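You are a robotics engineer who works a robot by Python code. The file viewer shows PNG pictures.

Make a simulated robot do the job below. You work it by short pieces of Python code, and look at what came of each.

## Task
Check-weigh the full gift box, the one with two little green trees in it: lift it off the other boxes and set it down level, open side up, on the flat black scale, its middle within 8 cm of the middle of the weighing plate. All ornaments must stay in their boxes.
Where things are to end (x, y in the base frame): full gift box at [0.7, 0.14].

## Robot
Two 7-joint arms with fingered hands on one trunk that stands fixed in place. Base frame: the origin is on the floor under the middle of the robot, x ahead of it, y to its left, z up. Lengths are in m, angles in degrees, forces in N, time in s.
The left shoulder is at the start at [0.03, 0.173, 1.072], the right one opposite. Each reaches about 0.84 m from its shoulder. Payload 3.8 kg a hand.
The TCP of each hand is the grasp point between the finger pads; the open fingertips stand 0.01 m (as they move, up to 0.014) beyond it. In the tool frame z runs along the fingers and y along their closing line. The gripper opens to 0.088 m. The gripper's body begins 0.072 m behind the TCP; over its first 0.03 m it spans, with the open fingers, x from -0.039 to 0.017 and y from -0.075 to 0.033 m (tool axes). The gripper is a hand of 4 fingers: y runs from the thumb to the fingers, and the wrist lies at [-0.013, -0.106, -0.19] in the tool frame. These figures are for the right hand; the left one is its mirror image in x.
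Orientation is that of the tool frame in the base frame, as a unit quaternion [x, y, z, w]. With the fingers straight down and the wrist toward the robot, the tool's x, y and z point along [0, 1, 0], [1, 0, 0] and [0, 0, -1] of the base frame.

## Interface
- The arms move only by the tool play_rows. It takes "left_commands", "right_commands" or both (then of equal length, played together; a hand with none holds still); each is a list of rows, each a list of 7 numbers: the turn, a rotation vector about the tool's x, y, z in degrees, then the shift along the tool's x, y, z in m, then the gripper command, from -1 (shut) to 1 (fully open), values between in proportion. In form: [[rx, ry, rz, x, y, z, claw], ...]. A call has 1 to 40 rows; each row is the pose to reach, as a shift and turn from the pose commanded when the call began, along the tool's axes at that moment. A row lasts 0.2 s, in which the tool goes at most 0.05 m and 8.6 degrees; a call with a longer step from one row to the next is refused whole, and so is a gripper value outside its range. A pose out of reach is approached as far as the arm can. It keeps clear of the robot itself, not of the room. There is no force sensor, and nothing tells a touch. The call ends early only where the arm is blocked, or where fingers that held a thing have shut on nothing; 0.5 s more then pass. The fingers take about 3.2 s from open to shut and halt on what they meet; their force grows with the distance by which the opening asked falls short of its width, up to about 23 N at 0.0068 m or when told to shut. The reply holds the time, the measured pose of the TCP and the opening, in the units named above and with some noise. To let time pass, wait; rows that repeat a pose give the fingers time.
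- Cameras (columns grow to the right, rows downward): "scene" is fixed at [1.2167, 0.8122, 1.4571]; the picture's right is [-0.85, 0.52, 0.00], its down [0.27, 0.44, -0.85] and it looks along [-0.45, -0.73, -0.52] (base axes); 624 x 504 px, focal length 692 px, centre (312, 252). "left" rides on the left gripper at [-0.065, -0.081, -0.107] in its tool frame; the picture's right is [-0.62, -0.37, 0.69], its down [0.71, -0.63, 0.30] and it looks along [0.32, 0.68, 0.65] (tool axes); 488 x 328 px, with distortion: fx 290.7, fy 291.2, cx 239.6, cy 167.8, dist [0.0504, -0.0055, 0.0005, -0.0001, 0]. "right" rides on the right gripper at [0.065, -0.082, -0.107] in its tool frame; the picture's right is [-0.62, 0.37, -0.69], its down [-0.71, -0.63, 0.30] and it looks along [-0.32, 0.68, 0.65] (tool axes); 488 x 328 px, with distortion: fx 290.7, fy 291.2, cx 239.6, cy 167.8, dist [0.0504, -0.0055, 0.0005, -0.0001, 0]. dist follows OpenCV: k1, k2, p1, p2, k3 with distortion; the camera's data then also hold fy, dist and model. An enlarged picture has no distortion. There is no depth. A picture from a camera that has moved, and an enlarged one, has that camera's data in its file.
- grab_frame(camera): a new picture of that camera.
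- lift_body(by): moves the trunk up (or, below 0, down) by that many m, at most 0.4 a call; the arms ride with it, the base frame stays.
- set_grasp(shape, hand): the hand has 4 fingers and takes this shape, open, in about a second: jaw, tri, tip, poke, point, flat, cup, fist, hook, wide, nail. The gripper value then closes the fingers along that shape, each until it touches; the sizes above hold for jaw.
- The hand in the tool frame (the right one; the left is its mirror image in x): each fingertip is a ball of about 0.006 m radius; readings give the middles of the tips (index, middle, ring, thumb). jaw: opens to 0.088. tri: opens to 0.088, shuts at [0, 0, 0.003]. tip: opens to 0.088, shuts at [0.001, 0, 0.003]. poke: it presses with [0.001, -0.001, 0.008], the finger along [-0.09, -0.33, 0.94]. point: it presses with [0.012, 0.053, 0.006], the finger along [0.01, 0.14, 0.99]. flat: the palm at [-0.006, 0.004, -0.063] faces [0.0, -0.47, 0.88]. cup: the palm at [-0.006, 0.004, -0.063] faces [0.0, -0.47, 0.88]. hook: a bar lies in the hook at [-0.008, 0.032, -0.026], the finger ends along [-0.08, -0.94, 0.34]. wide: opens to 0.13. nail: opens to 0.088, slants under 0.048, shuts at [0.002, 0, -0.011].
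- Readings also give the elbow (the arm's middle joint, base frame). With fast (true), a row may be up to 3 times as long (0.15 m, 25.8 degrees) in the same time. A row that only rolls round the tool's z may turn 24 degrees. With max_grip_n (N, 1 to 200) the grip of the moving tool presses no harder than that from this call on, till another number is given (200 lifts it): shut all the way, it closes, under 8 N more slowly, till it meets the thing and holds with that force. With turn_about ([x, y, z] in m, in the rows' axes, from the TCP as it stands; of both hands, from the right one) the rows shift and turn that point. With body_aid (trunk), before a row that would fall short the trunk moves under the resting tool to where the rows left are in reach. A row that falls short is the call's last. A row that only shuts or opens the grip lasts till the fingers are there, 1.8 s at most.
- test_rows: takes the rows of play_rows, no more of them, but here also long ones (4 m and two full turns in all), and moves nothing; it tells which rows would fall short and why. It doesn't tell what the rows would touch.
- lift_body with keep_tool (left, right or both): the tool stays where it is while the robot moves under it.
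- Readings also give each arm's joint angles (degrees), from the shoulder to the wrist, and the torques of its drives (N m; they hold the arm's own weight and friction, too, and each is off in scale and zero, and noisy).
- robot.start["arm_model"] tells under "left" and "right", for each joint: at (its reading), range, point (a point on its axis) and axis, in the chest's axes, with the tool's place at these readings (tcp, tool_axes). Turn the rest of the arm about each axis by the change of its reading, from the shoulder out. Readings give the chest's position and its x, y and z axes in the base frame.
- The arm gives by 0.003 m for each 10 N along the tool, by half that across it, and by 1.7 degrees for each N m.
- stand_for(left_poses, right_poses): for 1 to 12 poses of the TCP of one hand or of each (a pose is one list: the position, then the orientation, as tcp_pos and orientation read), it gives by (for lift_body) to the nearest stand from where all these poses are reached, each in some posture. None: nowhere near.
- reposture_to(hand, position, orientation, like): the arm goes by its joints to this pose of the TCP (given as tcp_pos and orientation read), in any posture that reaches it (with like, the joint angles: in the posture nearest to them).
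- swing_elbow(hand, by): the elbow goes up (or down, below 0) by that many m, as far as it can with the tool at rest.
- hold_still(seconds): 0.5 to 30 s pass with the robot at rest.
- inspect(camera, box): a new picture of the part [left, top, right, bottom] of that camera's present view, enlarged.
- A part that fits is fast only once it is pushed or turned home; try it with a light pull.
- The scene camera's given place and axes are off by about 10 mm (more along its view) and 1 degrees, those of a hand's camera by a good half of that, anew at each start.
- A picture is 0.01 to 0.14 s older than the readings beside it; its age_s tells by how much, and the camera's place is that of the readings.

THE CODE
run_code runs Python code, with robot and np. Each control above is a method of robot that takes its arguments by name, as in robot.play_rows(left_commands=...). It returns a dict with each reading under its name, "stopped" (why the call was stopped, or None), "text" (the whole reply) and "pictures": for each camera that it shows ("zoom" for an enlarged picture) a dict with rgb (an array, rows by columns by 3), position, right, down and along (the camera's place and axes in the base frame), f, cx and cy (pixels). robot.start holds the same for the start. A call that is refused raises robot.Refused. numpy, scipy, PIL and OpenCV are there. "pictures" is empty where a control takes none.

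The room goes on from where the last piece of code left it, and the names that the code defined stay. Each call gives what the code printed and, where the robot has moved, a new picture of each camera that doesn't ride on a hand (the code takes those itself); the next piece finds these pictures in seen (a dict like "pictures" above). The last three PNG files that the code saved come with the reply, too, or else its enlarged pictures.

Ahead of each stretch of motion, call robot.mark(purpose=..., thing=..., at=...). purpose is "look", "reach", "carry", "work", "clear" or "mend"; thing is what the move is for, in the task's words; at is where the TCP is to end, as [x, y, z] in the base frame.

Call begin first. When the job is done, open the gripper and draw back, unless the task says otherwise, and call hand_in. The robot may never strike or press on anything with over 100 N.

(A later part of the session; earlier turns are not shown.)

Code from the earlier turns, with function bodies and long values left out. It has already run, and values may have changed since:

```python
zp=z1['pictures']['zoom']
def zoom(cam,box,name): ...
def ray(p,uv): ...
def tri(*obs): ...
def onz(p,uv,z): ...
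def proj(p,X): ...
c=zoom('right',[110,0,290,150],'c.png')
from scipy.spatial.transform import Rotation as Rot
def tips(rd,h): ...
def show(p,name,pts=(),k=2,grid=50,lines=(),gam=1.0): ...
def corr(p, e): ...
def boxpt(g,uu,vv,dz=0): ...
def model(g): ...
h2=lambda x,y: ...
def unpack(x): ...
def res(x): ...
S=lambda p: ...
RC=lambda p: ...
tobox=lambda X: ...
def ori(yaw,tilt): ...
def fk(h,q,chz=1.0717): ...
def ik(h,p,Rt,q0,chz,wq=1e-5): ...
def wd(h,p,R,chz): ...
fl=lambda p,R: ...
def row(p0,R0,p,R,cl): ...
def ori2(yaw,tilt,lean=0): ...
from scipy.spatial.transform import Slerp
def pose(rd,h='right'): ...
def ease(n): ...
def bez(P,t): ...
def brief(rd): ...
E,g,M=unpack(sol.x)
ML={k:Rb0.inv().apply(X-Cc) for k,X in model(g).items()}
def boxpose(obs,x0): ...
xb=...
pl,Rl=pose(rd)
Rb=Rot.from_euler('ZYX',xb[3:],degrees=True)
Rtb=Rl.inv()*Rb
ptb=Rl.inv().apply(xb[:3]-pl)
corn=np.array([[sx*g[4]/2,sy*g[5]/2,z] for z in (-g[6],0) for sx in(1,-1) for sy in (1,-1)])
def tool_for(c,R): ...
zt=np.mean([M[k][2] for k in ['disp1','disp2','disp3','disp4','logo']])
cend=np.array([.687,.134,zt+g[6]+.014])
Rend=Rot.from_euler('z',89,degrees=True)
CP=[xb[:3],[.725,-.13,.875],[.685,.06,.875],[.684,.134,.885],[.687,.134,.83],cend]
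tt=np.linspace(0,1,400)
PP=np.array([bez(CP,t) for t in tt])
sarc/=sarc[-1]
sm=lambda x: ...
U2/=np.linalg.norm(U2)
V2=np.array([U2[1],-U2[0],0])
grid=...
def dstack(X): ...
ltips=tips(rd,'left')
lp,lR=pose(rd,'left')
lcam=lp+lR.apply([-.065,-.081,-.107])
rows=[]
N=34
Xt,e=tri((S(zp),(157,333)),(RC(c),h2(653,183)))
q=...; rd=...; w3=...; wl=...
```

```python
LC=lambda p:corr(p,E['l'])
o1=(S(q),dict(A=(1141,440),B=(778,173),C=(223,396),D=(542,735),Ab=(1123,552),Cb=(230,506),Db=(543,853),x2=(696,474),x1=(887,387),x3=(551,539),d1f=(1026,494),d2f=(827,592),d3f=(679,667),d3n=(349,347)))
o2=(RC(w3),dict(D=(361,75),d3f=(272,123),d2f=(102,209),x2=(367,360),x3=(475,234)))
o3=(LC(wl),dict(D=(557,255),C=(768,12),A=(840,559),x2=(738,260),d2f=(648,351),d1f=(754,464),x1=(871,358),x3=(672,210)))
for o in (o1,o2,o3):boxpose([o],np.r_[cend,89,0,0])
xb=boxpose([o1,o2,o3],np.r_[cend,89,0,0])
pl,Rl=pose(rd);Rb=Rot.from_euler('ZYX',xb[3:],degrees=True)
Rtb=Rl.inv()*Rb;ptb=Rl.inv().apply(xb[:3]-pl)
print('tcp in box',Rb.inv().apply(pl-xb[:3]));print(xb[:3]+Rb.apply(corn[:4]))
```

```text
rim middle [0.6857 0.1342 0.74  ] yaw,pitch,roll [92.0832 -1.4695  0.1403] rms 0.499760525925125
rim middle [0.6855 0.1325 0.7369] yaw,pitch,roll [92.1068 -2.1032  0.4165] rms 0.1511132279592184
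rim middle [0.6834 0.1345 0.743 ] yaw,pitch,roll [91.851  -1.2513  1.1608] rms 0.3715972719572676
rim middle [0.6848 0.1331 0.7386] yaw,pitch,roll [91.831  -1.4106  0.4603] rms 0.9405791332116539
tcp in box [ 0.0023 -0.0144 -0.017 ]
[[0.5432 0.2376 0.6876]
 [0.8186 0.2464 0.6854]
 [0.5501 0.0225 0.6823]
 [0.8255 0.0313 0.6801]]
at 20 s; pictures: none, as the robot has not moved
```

```python
pe,Re=tool_for([.686,.133,zt+g[6]-.0005],Rot.from_euler('z',90.5,degrees=True));print(pe,wd('right',pe,Re,1.0013))
sl=Slerp([0,1],Rot.concatenate([Rl,Re]))
rows=[row(pl,Rl,pl+(pe-pl)*t,sl(min(1,t*1.5)),-1) for t in ease(7)]
tr=robot.test_rows(right_commands=rows)['text'];print(tr)
if tr.startswith('every'):
    robot.mark(purpose='carry',thing='full gift box',at=[float(x) for x in pe])
    rd=robot.play_rows(right_commands=rows);brief(rd)
    ce=np.array([.686,.133,zt+g[6]]);Rz=Rot.from_euler('z',90.5,degrees=True)
    wl=zoom('left',[0,0,488,328],'wl.png');show(LC(wl),'wl.png',[ce+Rz.apply(ML[k]) for k in ['A','B','C','D','Ab','Db']])
    q=zoom('scene',[225,250,495,490],'q.png');show(S(q),'q.png',[ce+Rz.apply(ML[k]) for k in ['A','B','C','D','Ab','Cb','Db']])
```

```text
[0.7004 0.1354 0.7067] 0.6126085826792366
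every row is in reach
right fingertips at the last pose, as now bent (base frame): [[0.704, 0.139, 0.706], [0.706, 0.128, 0.701], [0.706, 0.115, 0.695], [0.696, 0.135, 0.705]]
stopped None
time_s 21.9
right_tcp_pos [0.7017, 0.1338, 0.7083]
right_orientation [0.656, 0.706, 0.198, -0.177]
right_opening 0.0
right_fingertips [[0.004, 0.0029, 0.0028], [-0.009, 0.0049, 0.0023], [-0.0226, 0.003, -0.0002], [-0.0001, -0.0046, 0.0013]]
right_joint angles [-15.2, 92.8, -6.6, 34.0, 25.7, 14.7, -5.4]
right_joint torques [-6.3, -19.11, 0.89, -4.76, 0.16, -0.46, 0.04]
right_elbow [0.3393, -0.0817, 0.9786]
left_tcp_pos [0.5576, 0.2463, 0.9624]
chest position [0.0007, 0.0003, 1.0013]
wl.png {'position': [0.476, 0.18, 1.0688], 'right': [-0.3682, -0.6205, -0.6924], 'down': [-0.6304, 0.7139, -0.3046], 'along': [0.6834, 0.3244, -0.6541], 'f': 295.0, 'cx': 239.7, 'cy': 167.4, 'age_s': 0.044} (327, 488, 3)
q.png {'position': [1.2167, 0.8122, 1.4571], 'right': [-0.8534, 0.5213, 0.0], 'down': [0.2716, 0.4445, -0.8536], 'along': [-0.445, -0.7284, -0.5209], 'f': 1454.0, 'cx': 211.2, 'cy': 4.2, 'age_s': 0.066} (504, 624, 3)
at 22 s; pictures: scene, wl.png, q.png
```

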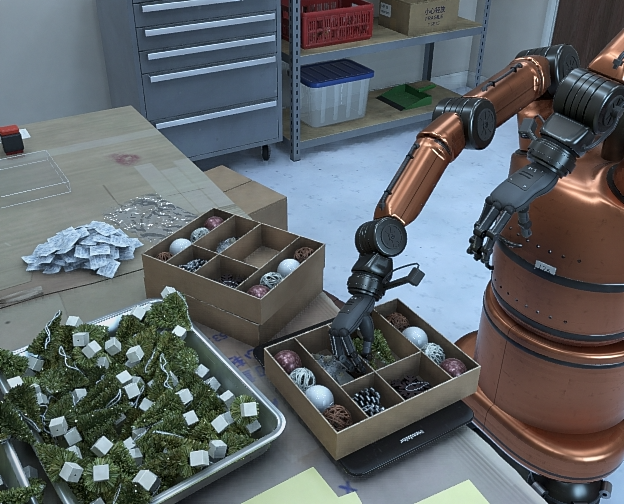

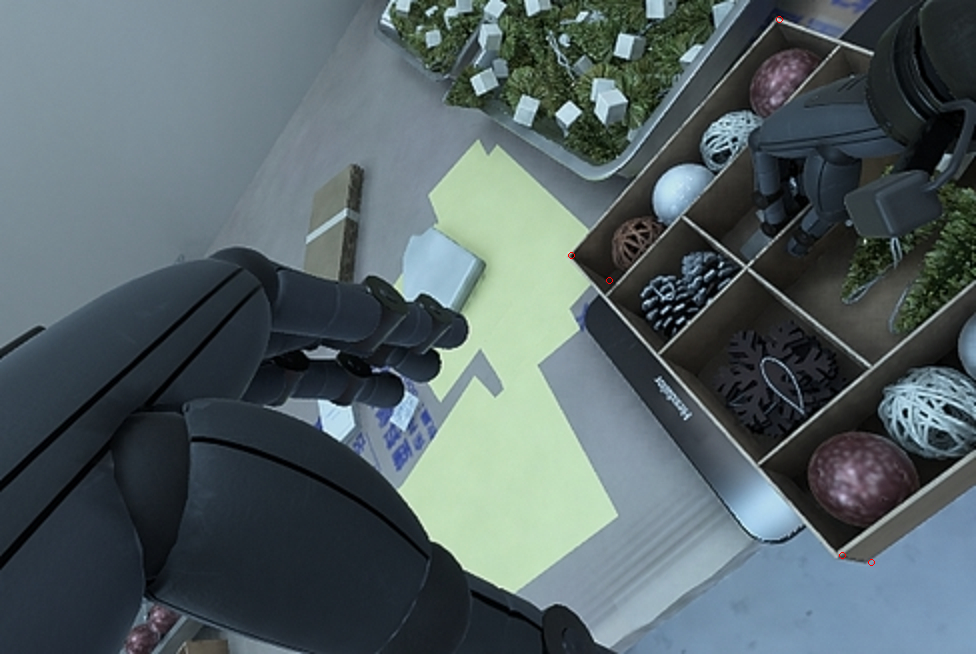

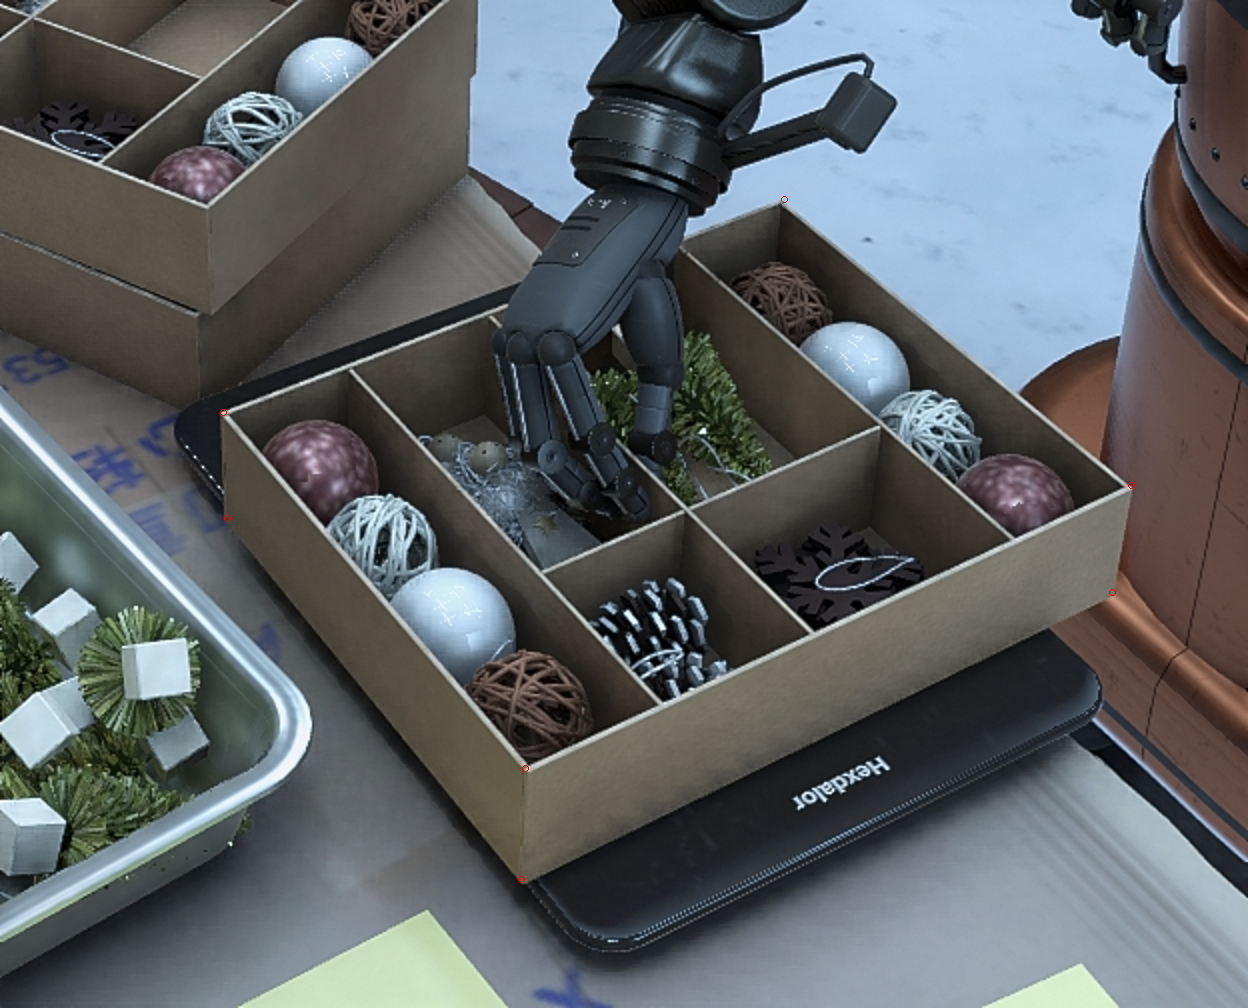

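```python
pback=np.array([.56,-.05,.90]);Rback=ori2(np.pi/2,12,0)
rows=[row(pe,Re,pe,Re,-.6)]
sl=Slerp([0,1],Rot.concatenate([Re,Rback]))
CP=[pe,pe+[0,-.008,.07],pe+[0,-.02,.15],pback]
for t in ease(18):
    p_=bez(CP,t);cl=-.6+1.6*np.clip((t-.25)/.75,0,1)
    rows.append(row(pe,Re,p_,sl(sm((t-.2)/.8)),cl))
tr=robot.test_rows(right_commands=rows)['text'];print(tr)
if tr.startswith('every'):
    robot.mark(purpose='clear',thing='full gift box',at=[float(x) for x in pback])
    rd=robot.play_rows(right_commands=rows);brief(rd)
    w3=zoom('right',[0,0,488,328],'w3.png');show(RC(w3),'w3.png')
    uv=proj(RC(w3),[.698,-.012,.67]);print(uv)
    d_=zoom('right',[int(max(0,uv[0]-60)),int(max(0,uv[1]-50)),int(uv[0]+60),int(uv[1]+40)],'d.png')
    q=zoom('scene',[225,250,495,490],'q.png');show(S(q),'q.png',[ce+Rz.apply(ML[k]) for k in ['A','B','C','D','Ab','Cb','Db']])
```

```text
every row is in reach
right fingertips at the last pose, as now bent (base frame): [[0.563, -0.046, 0.898], [0.564, -0.059, 0.896], [0.563, -0.073, 0.895], [0.555, -0.05, 0.898]]
stopped None
time_s 26.7
right_tcp_pos [0.5575, -0.0508, 0.9002]
right_orientation [0.705, 0.701, 0.074, -0.077]
right_opening 0.0835
right_fingertips [[0.0057, 0.0485, 0.0015], [-0.0099, 0.0502, 0.0033], [-0.0231, 0.0504, 0.0], [-0.0001, -0.0504, 0.0004]]
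right_joint angles [-36.4, 37.5, -31.9, 104.4, 21.0, 8.1, -6.2]
right_joint torques [-4.29, -10.56, -0.17, -4.61, 0.01, -0.41, 0.02]
right_elbow [0.218, -0.1443, 1.2647]
left_tcp_pos [0.5575, 0.2463, 0.9625]
chest position [0.0006, 0.0002, 1.0017]
w3.png {'position': [0.4786, -0.0104, 1.0174], 'right': [0.3665, -0.7537, 0.5455], 'down': [-0.6335, -0.6316, -0.4469], 'along': [0.6813, -0.1817, -0.709], 'f': 295.0, 'cx': 239.7, 'cy': 167.4, 'age_s': 0.03} (327, 488, 3)
[156.5729 183.7735]
d.png {'position': [0.4786, -0.0104, 1.0174], 'right': [0.3665, -0.7537, 0.5455], 'down': [-0.6335, -0.6316, -0.4469], 'along': [0.6813, -0.1817, -0.709], 'f': 1061.2, 'cx': 545.9, 'cy': 126.7, 'age_s': 0.03} (327, 488, 3)
q.png {'position': [1.2167, 0.8122, 1.4571], 'right': [-0.8534, 0.5213, 0.0], 'down': [0.2716, 0.4445, -0.8536], 'along': [-0.445, -0.7284, -0.5209], 'f': 1454.0, 'cx': 211.2, 'cy': 4.2, 'age_s': 0.061} (504, 624, 3)
at 27 s; pictures: scene, w3.png, d.png, q.png
```

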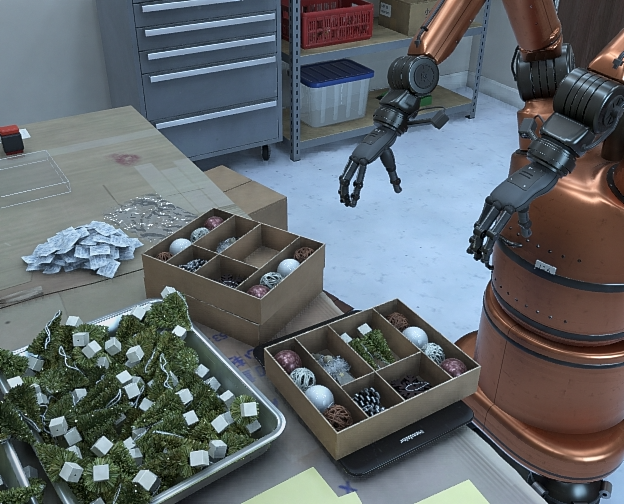

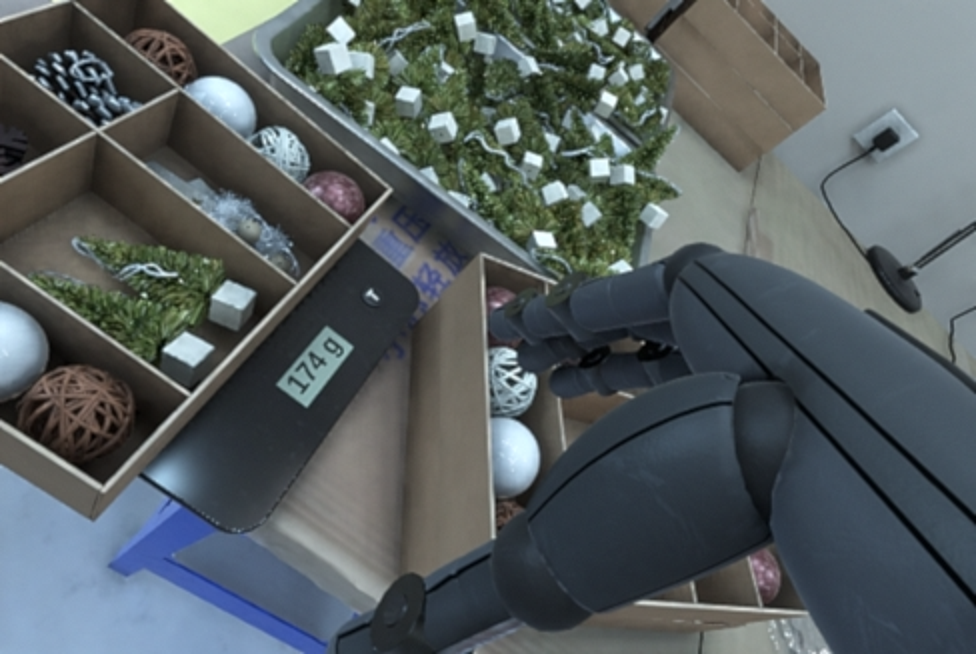

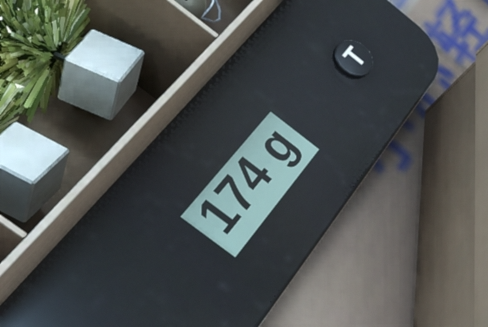

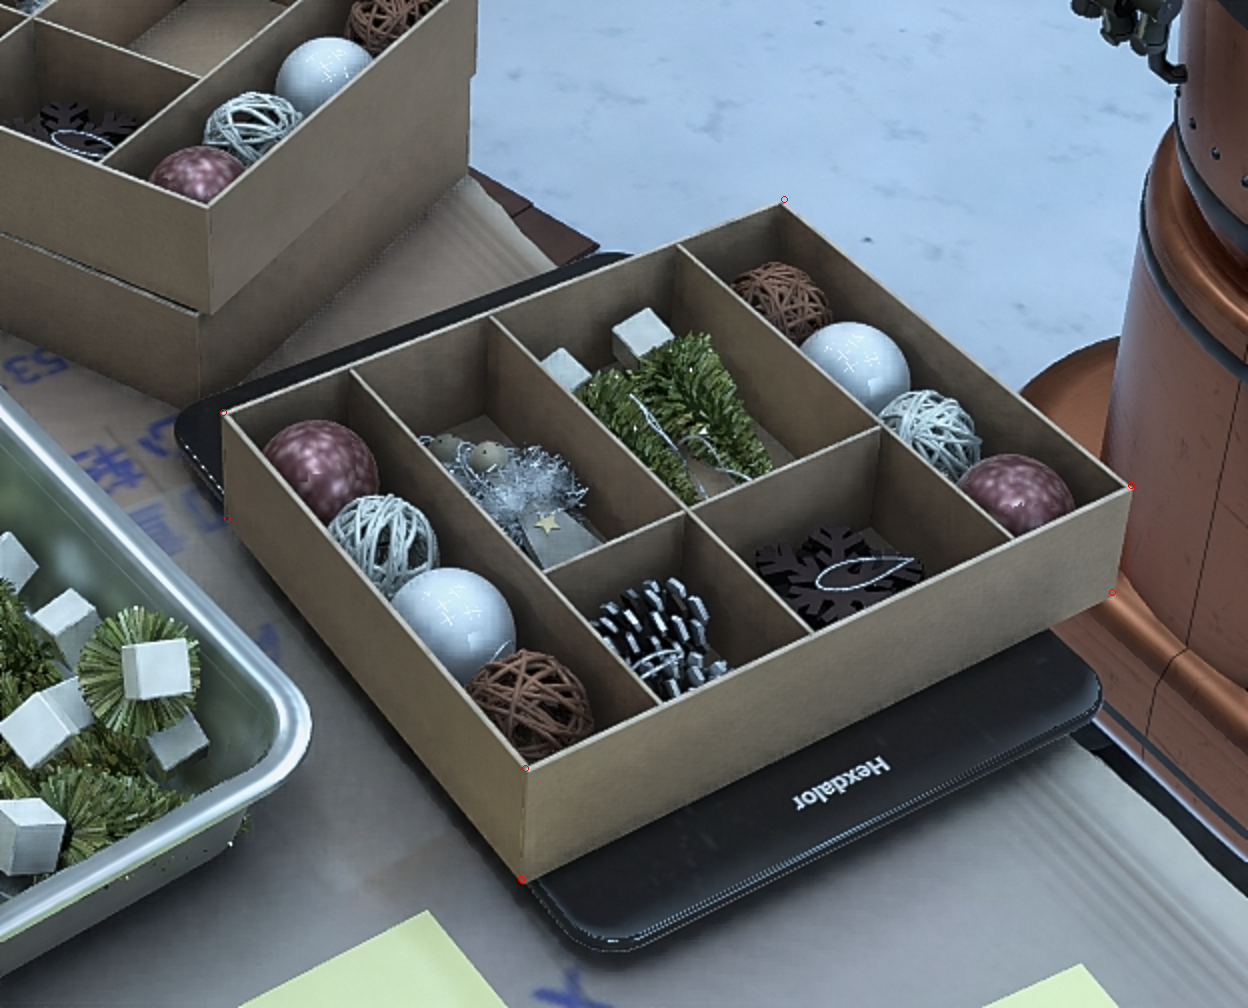

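Request:
hand_in()

```text
Handed in.
```

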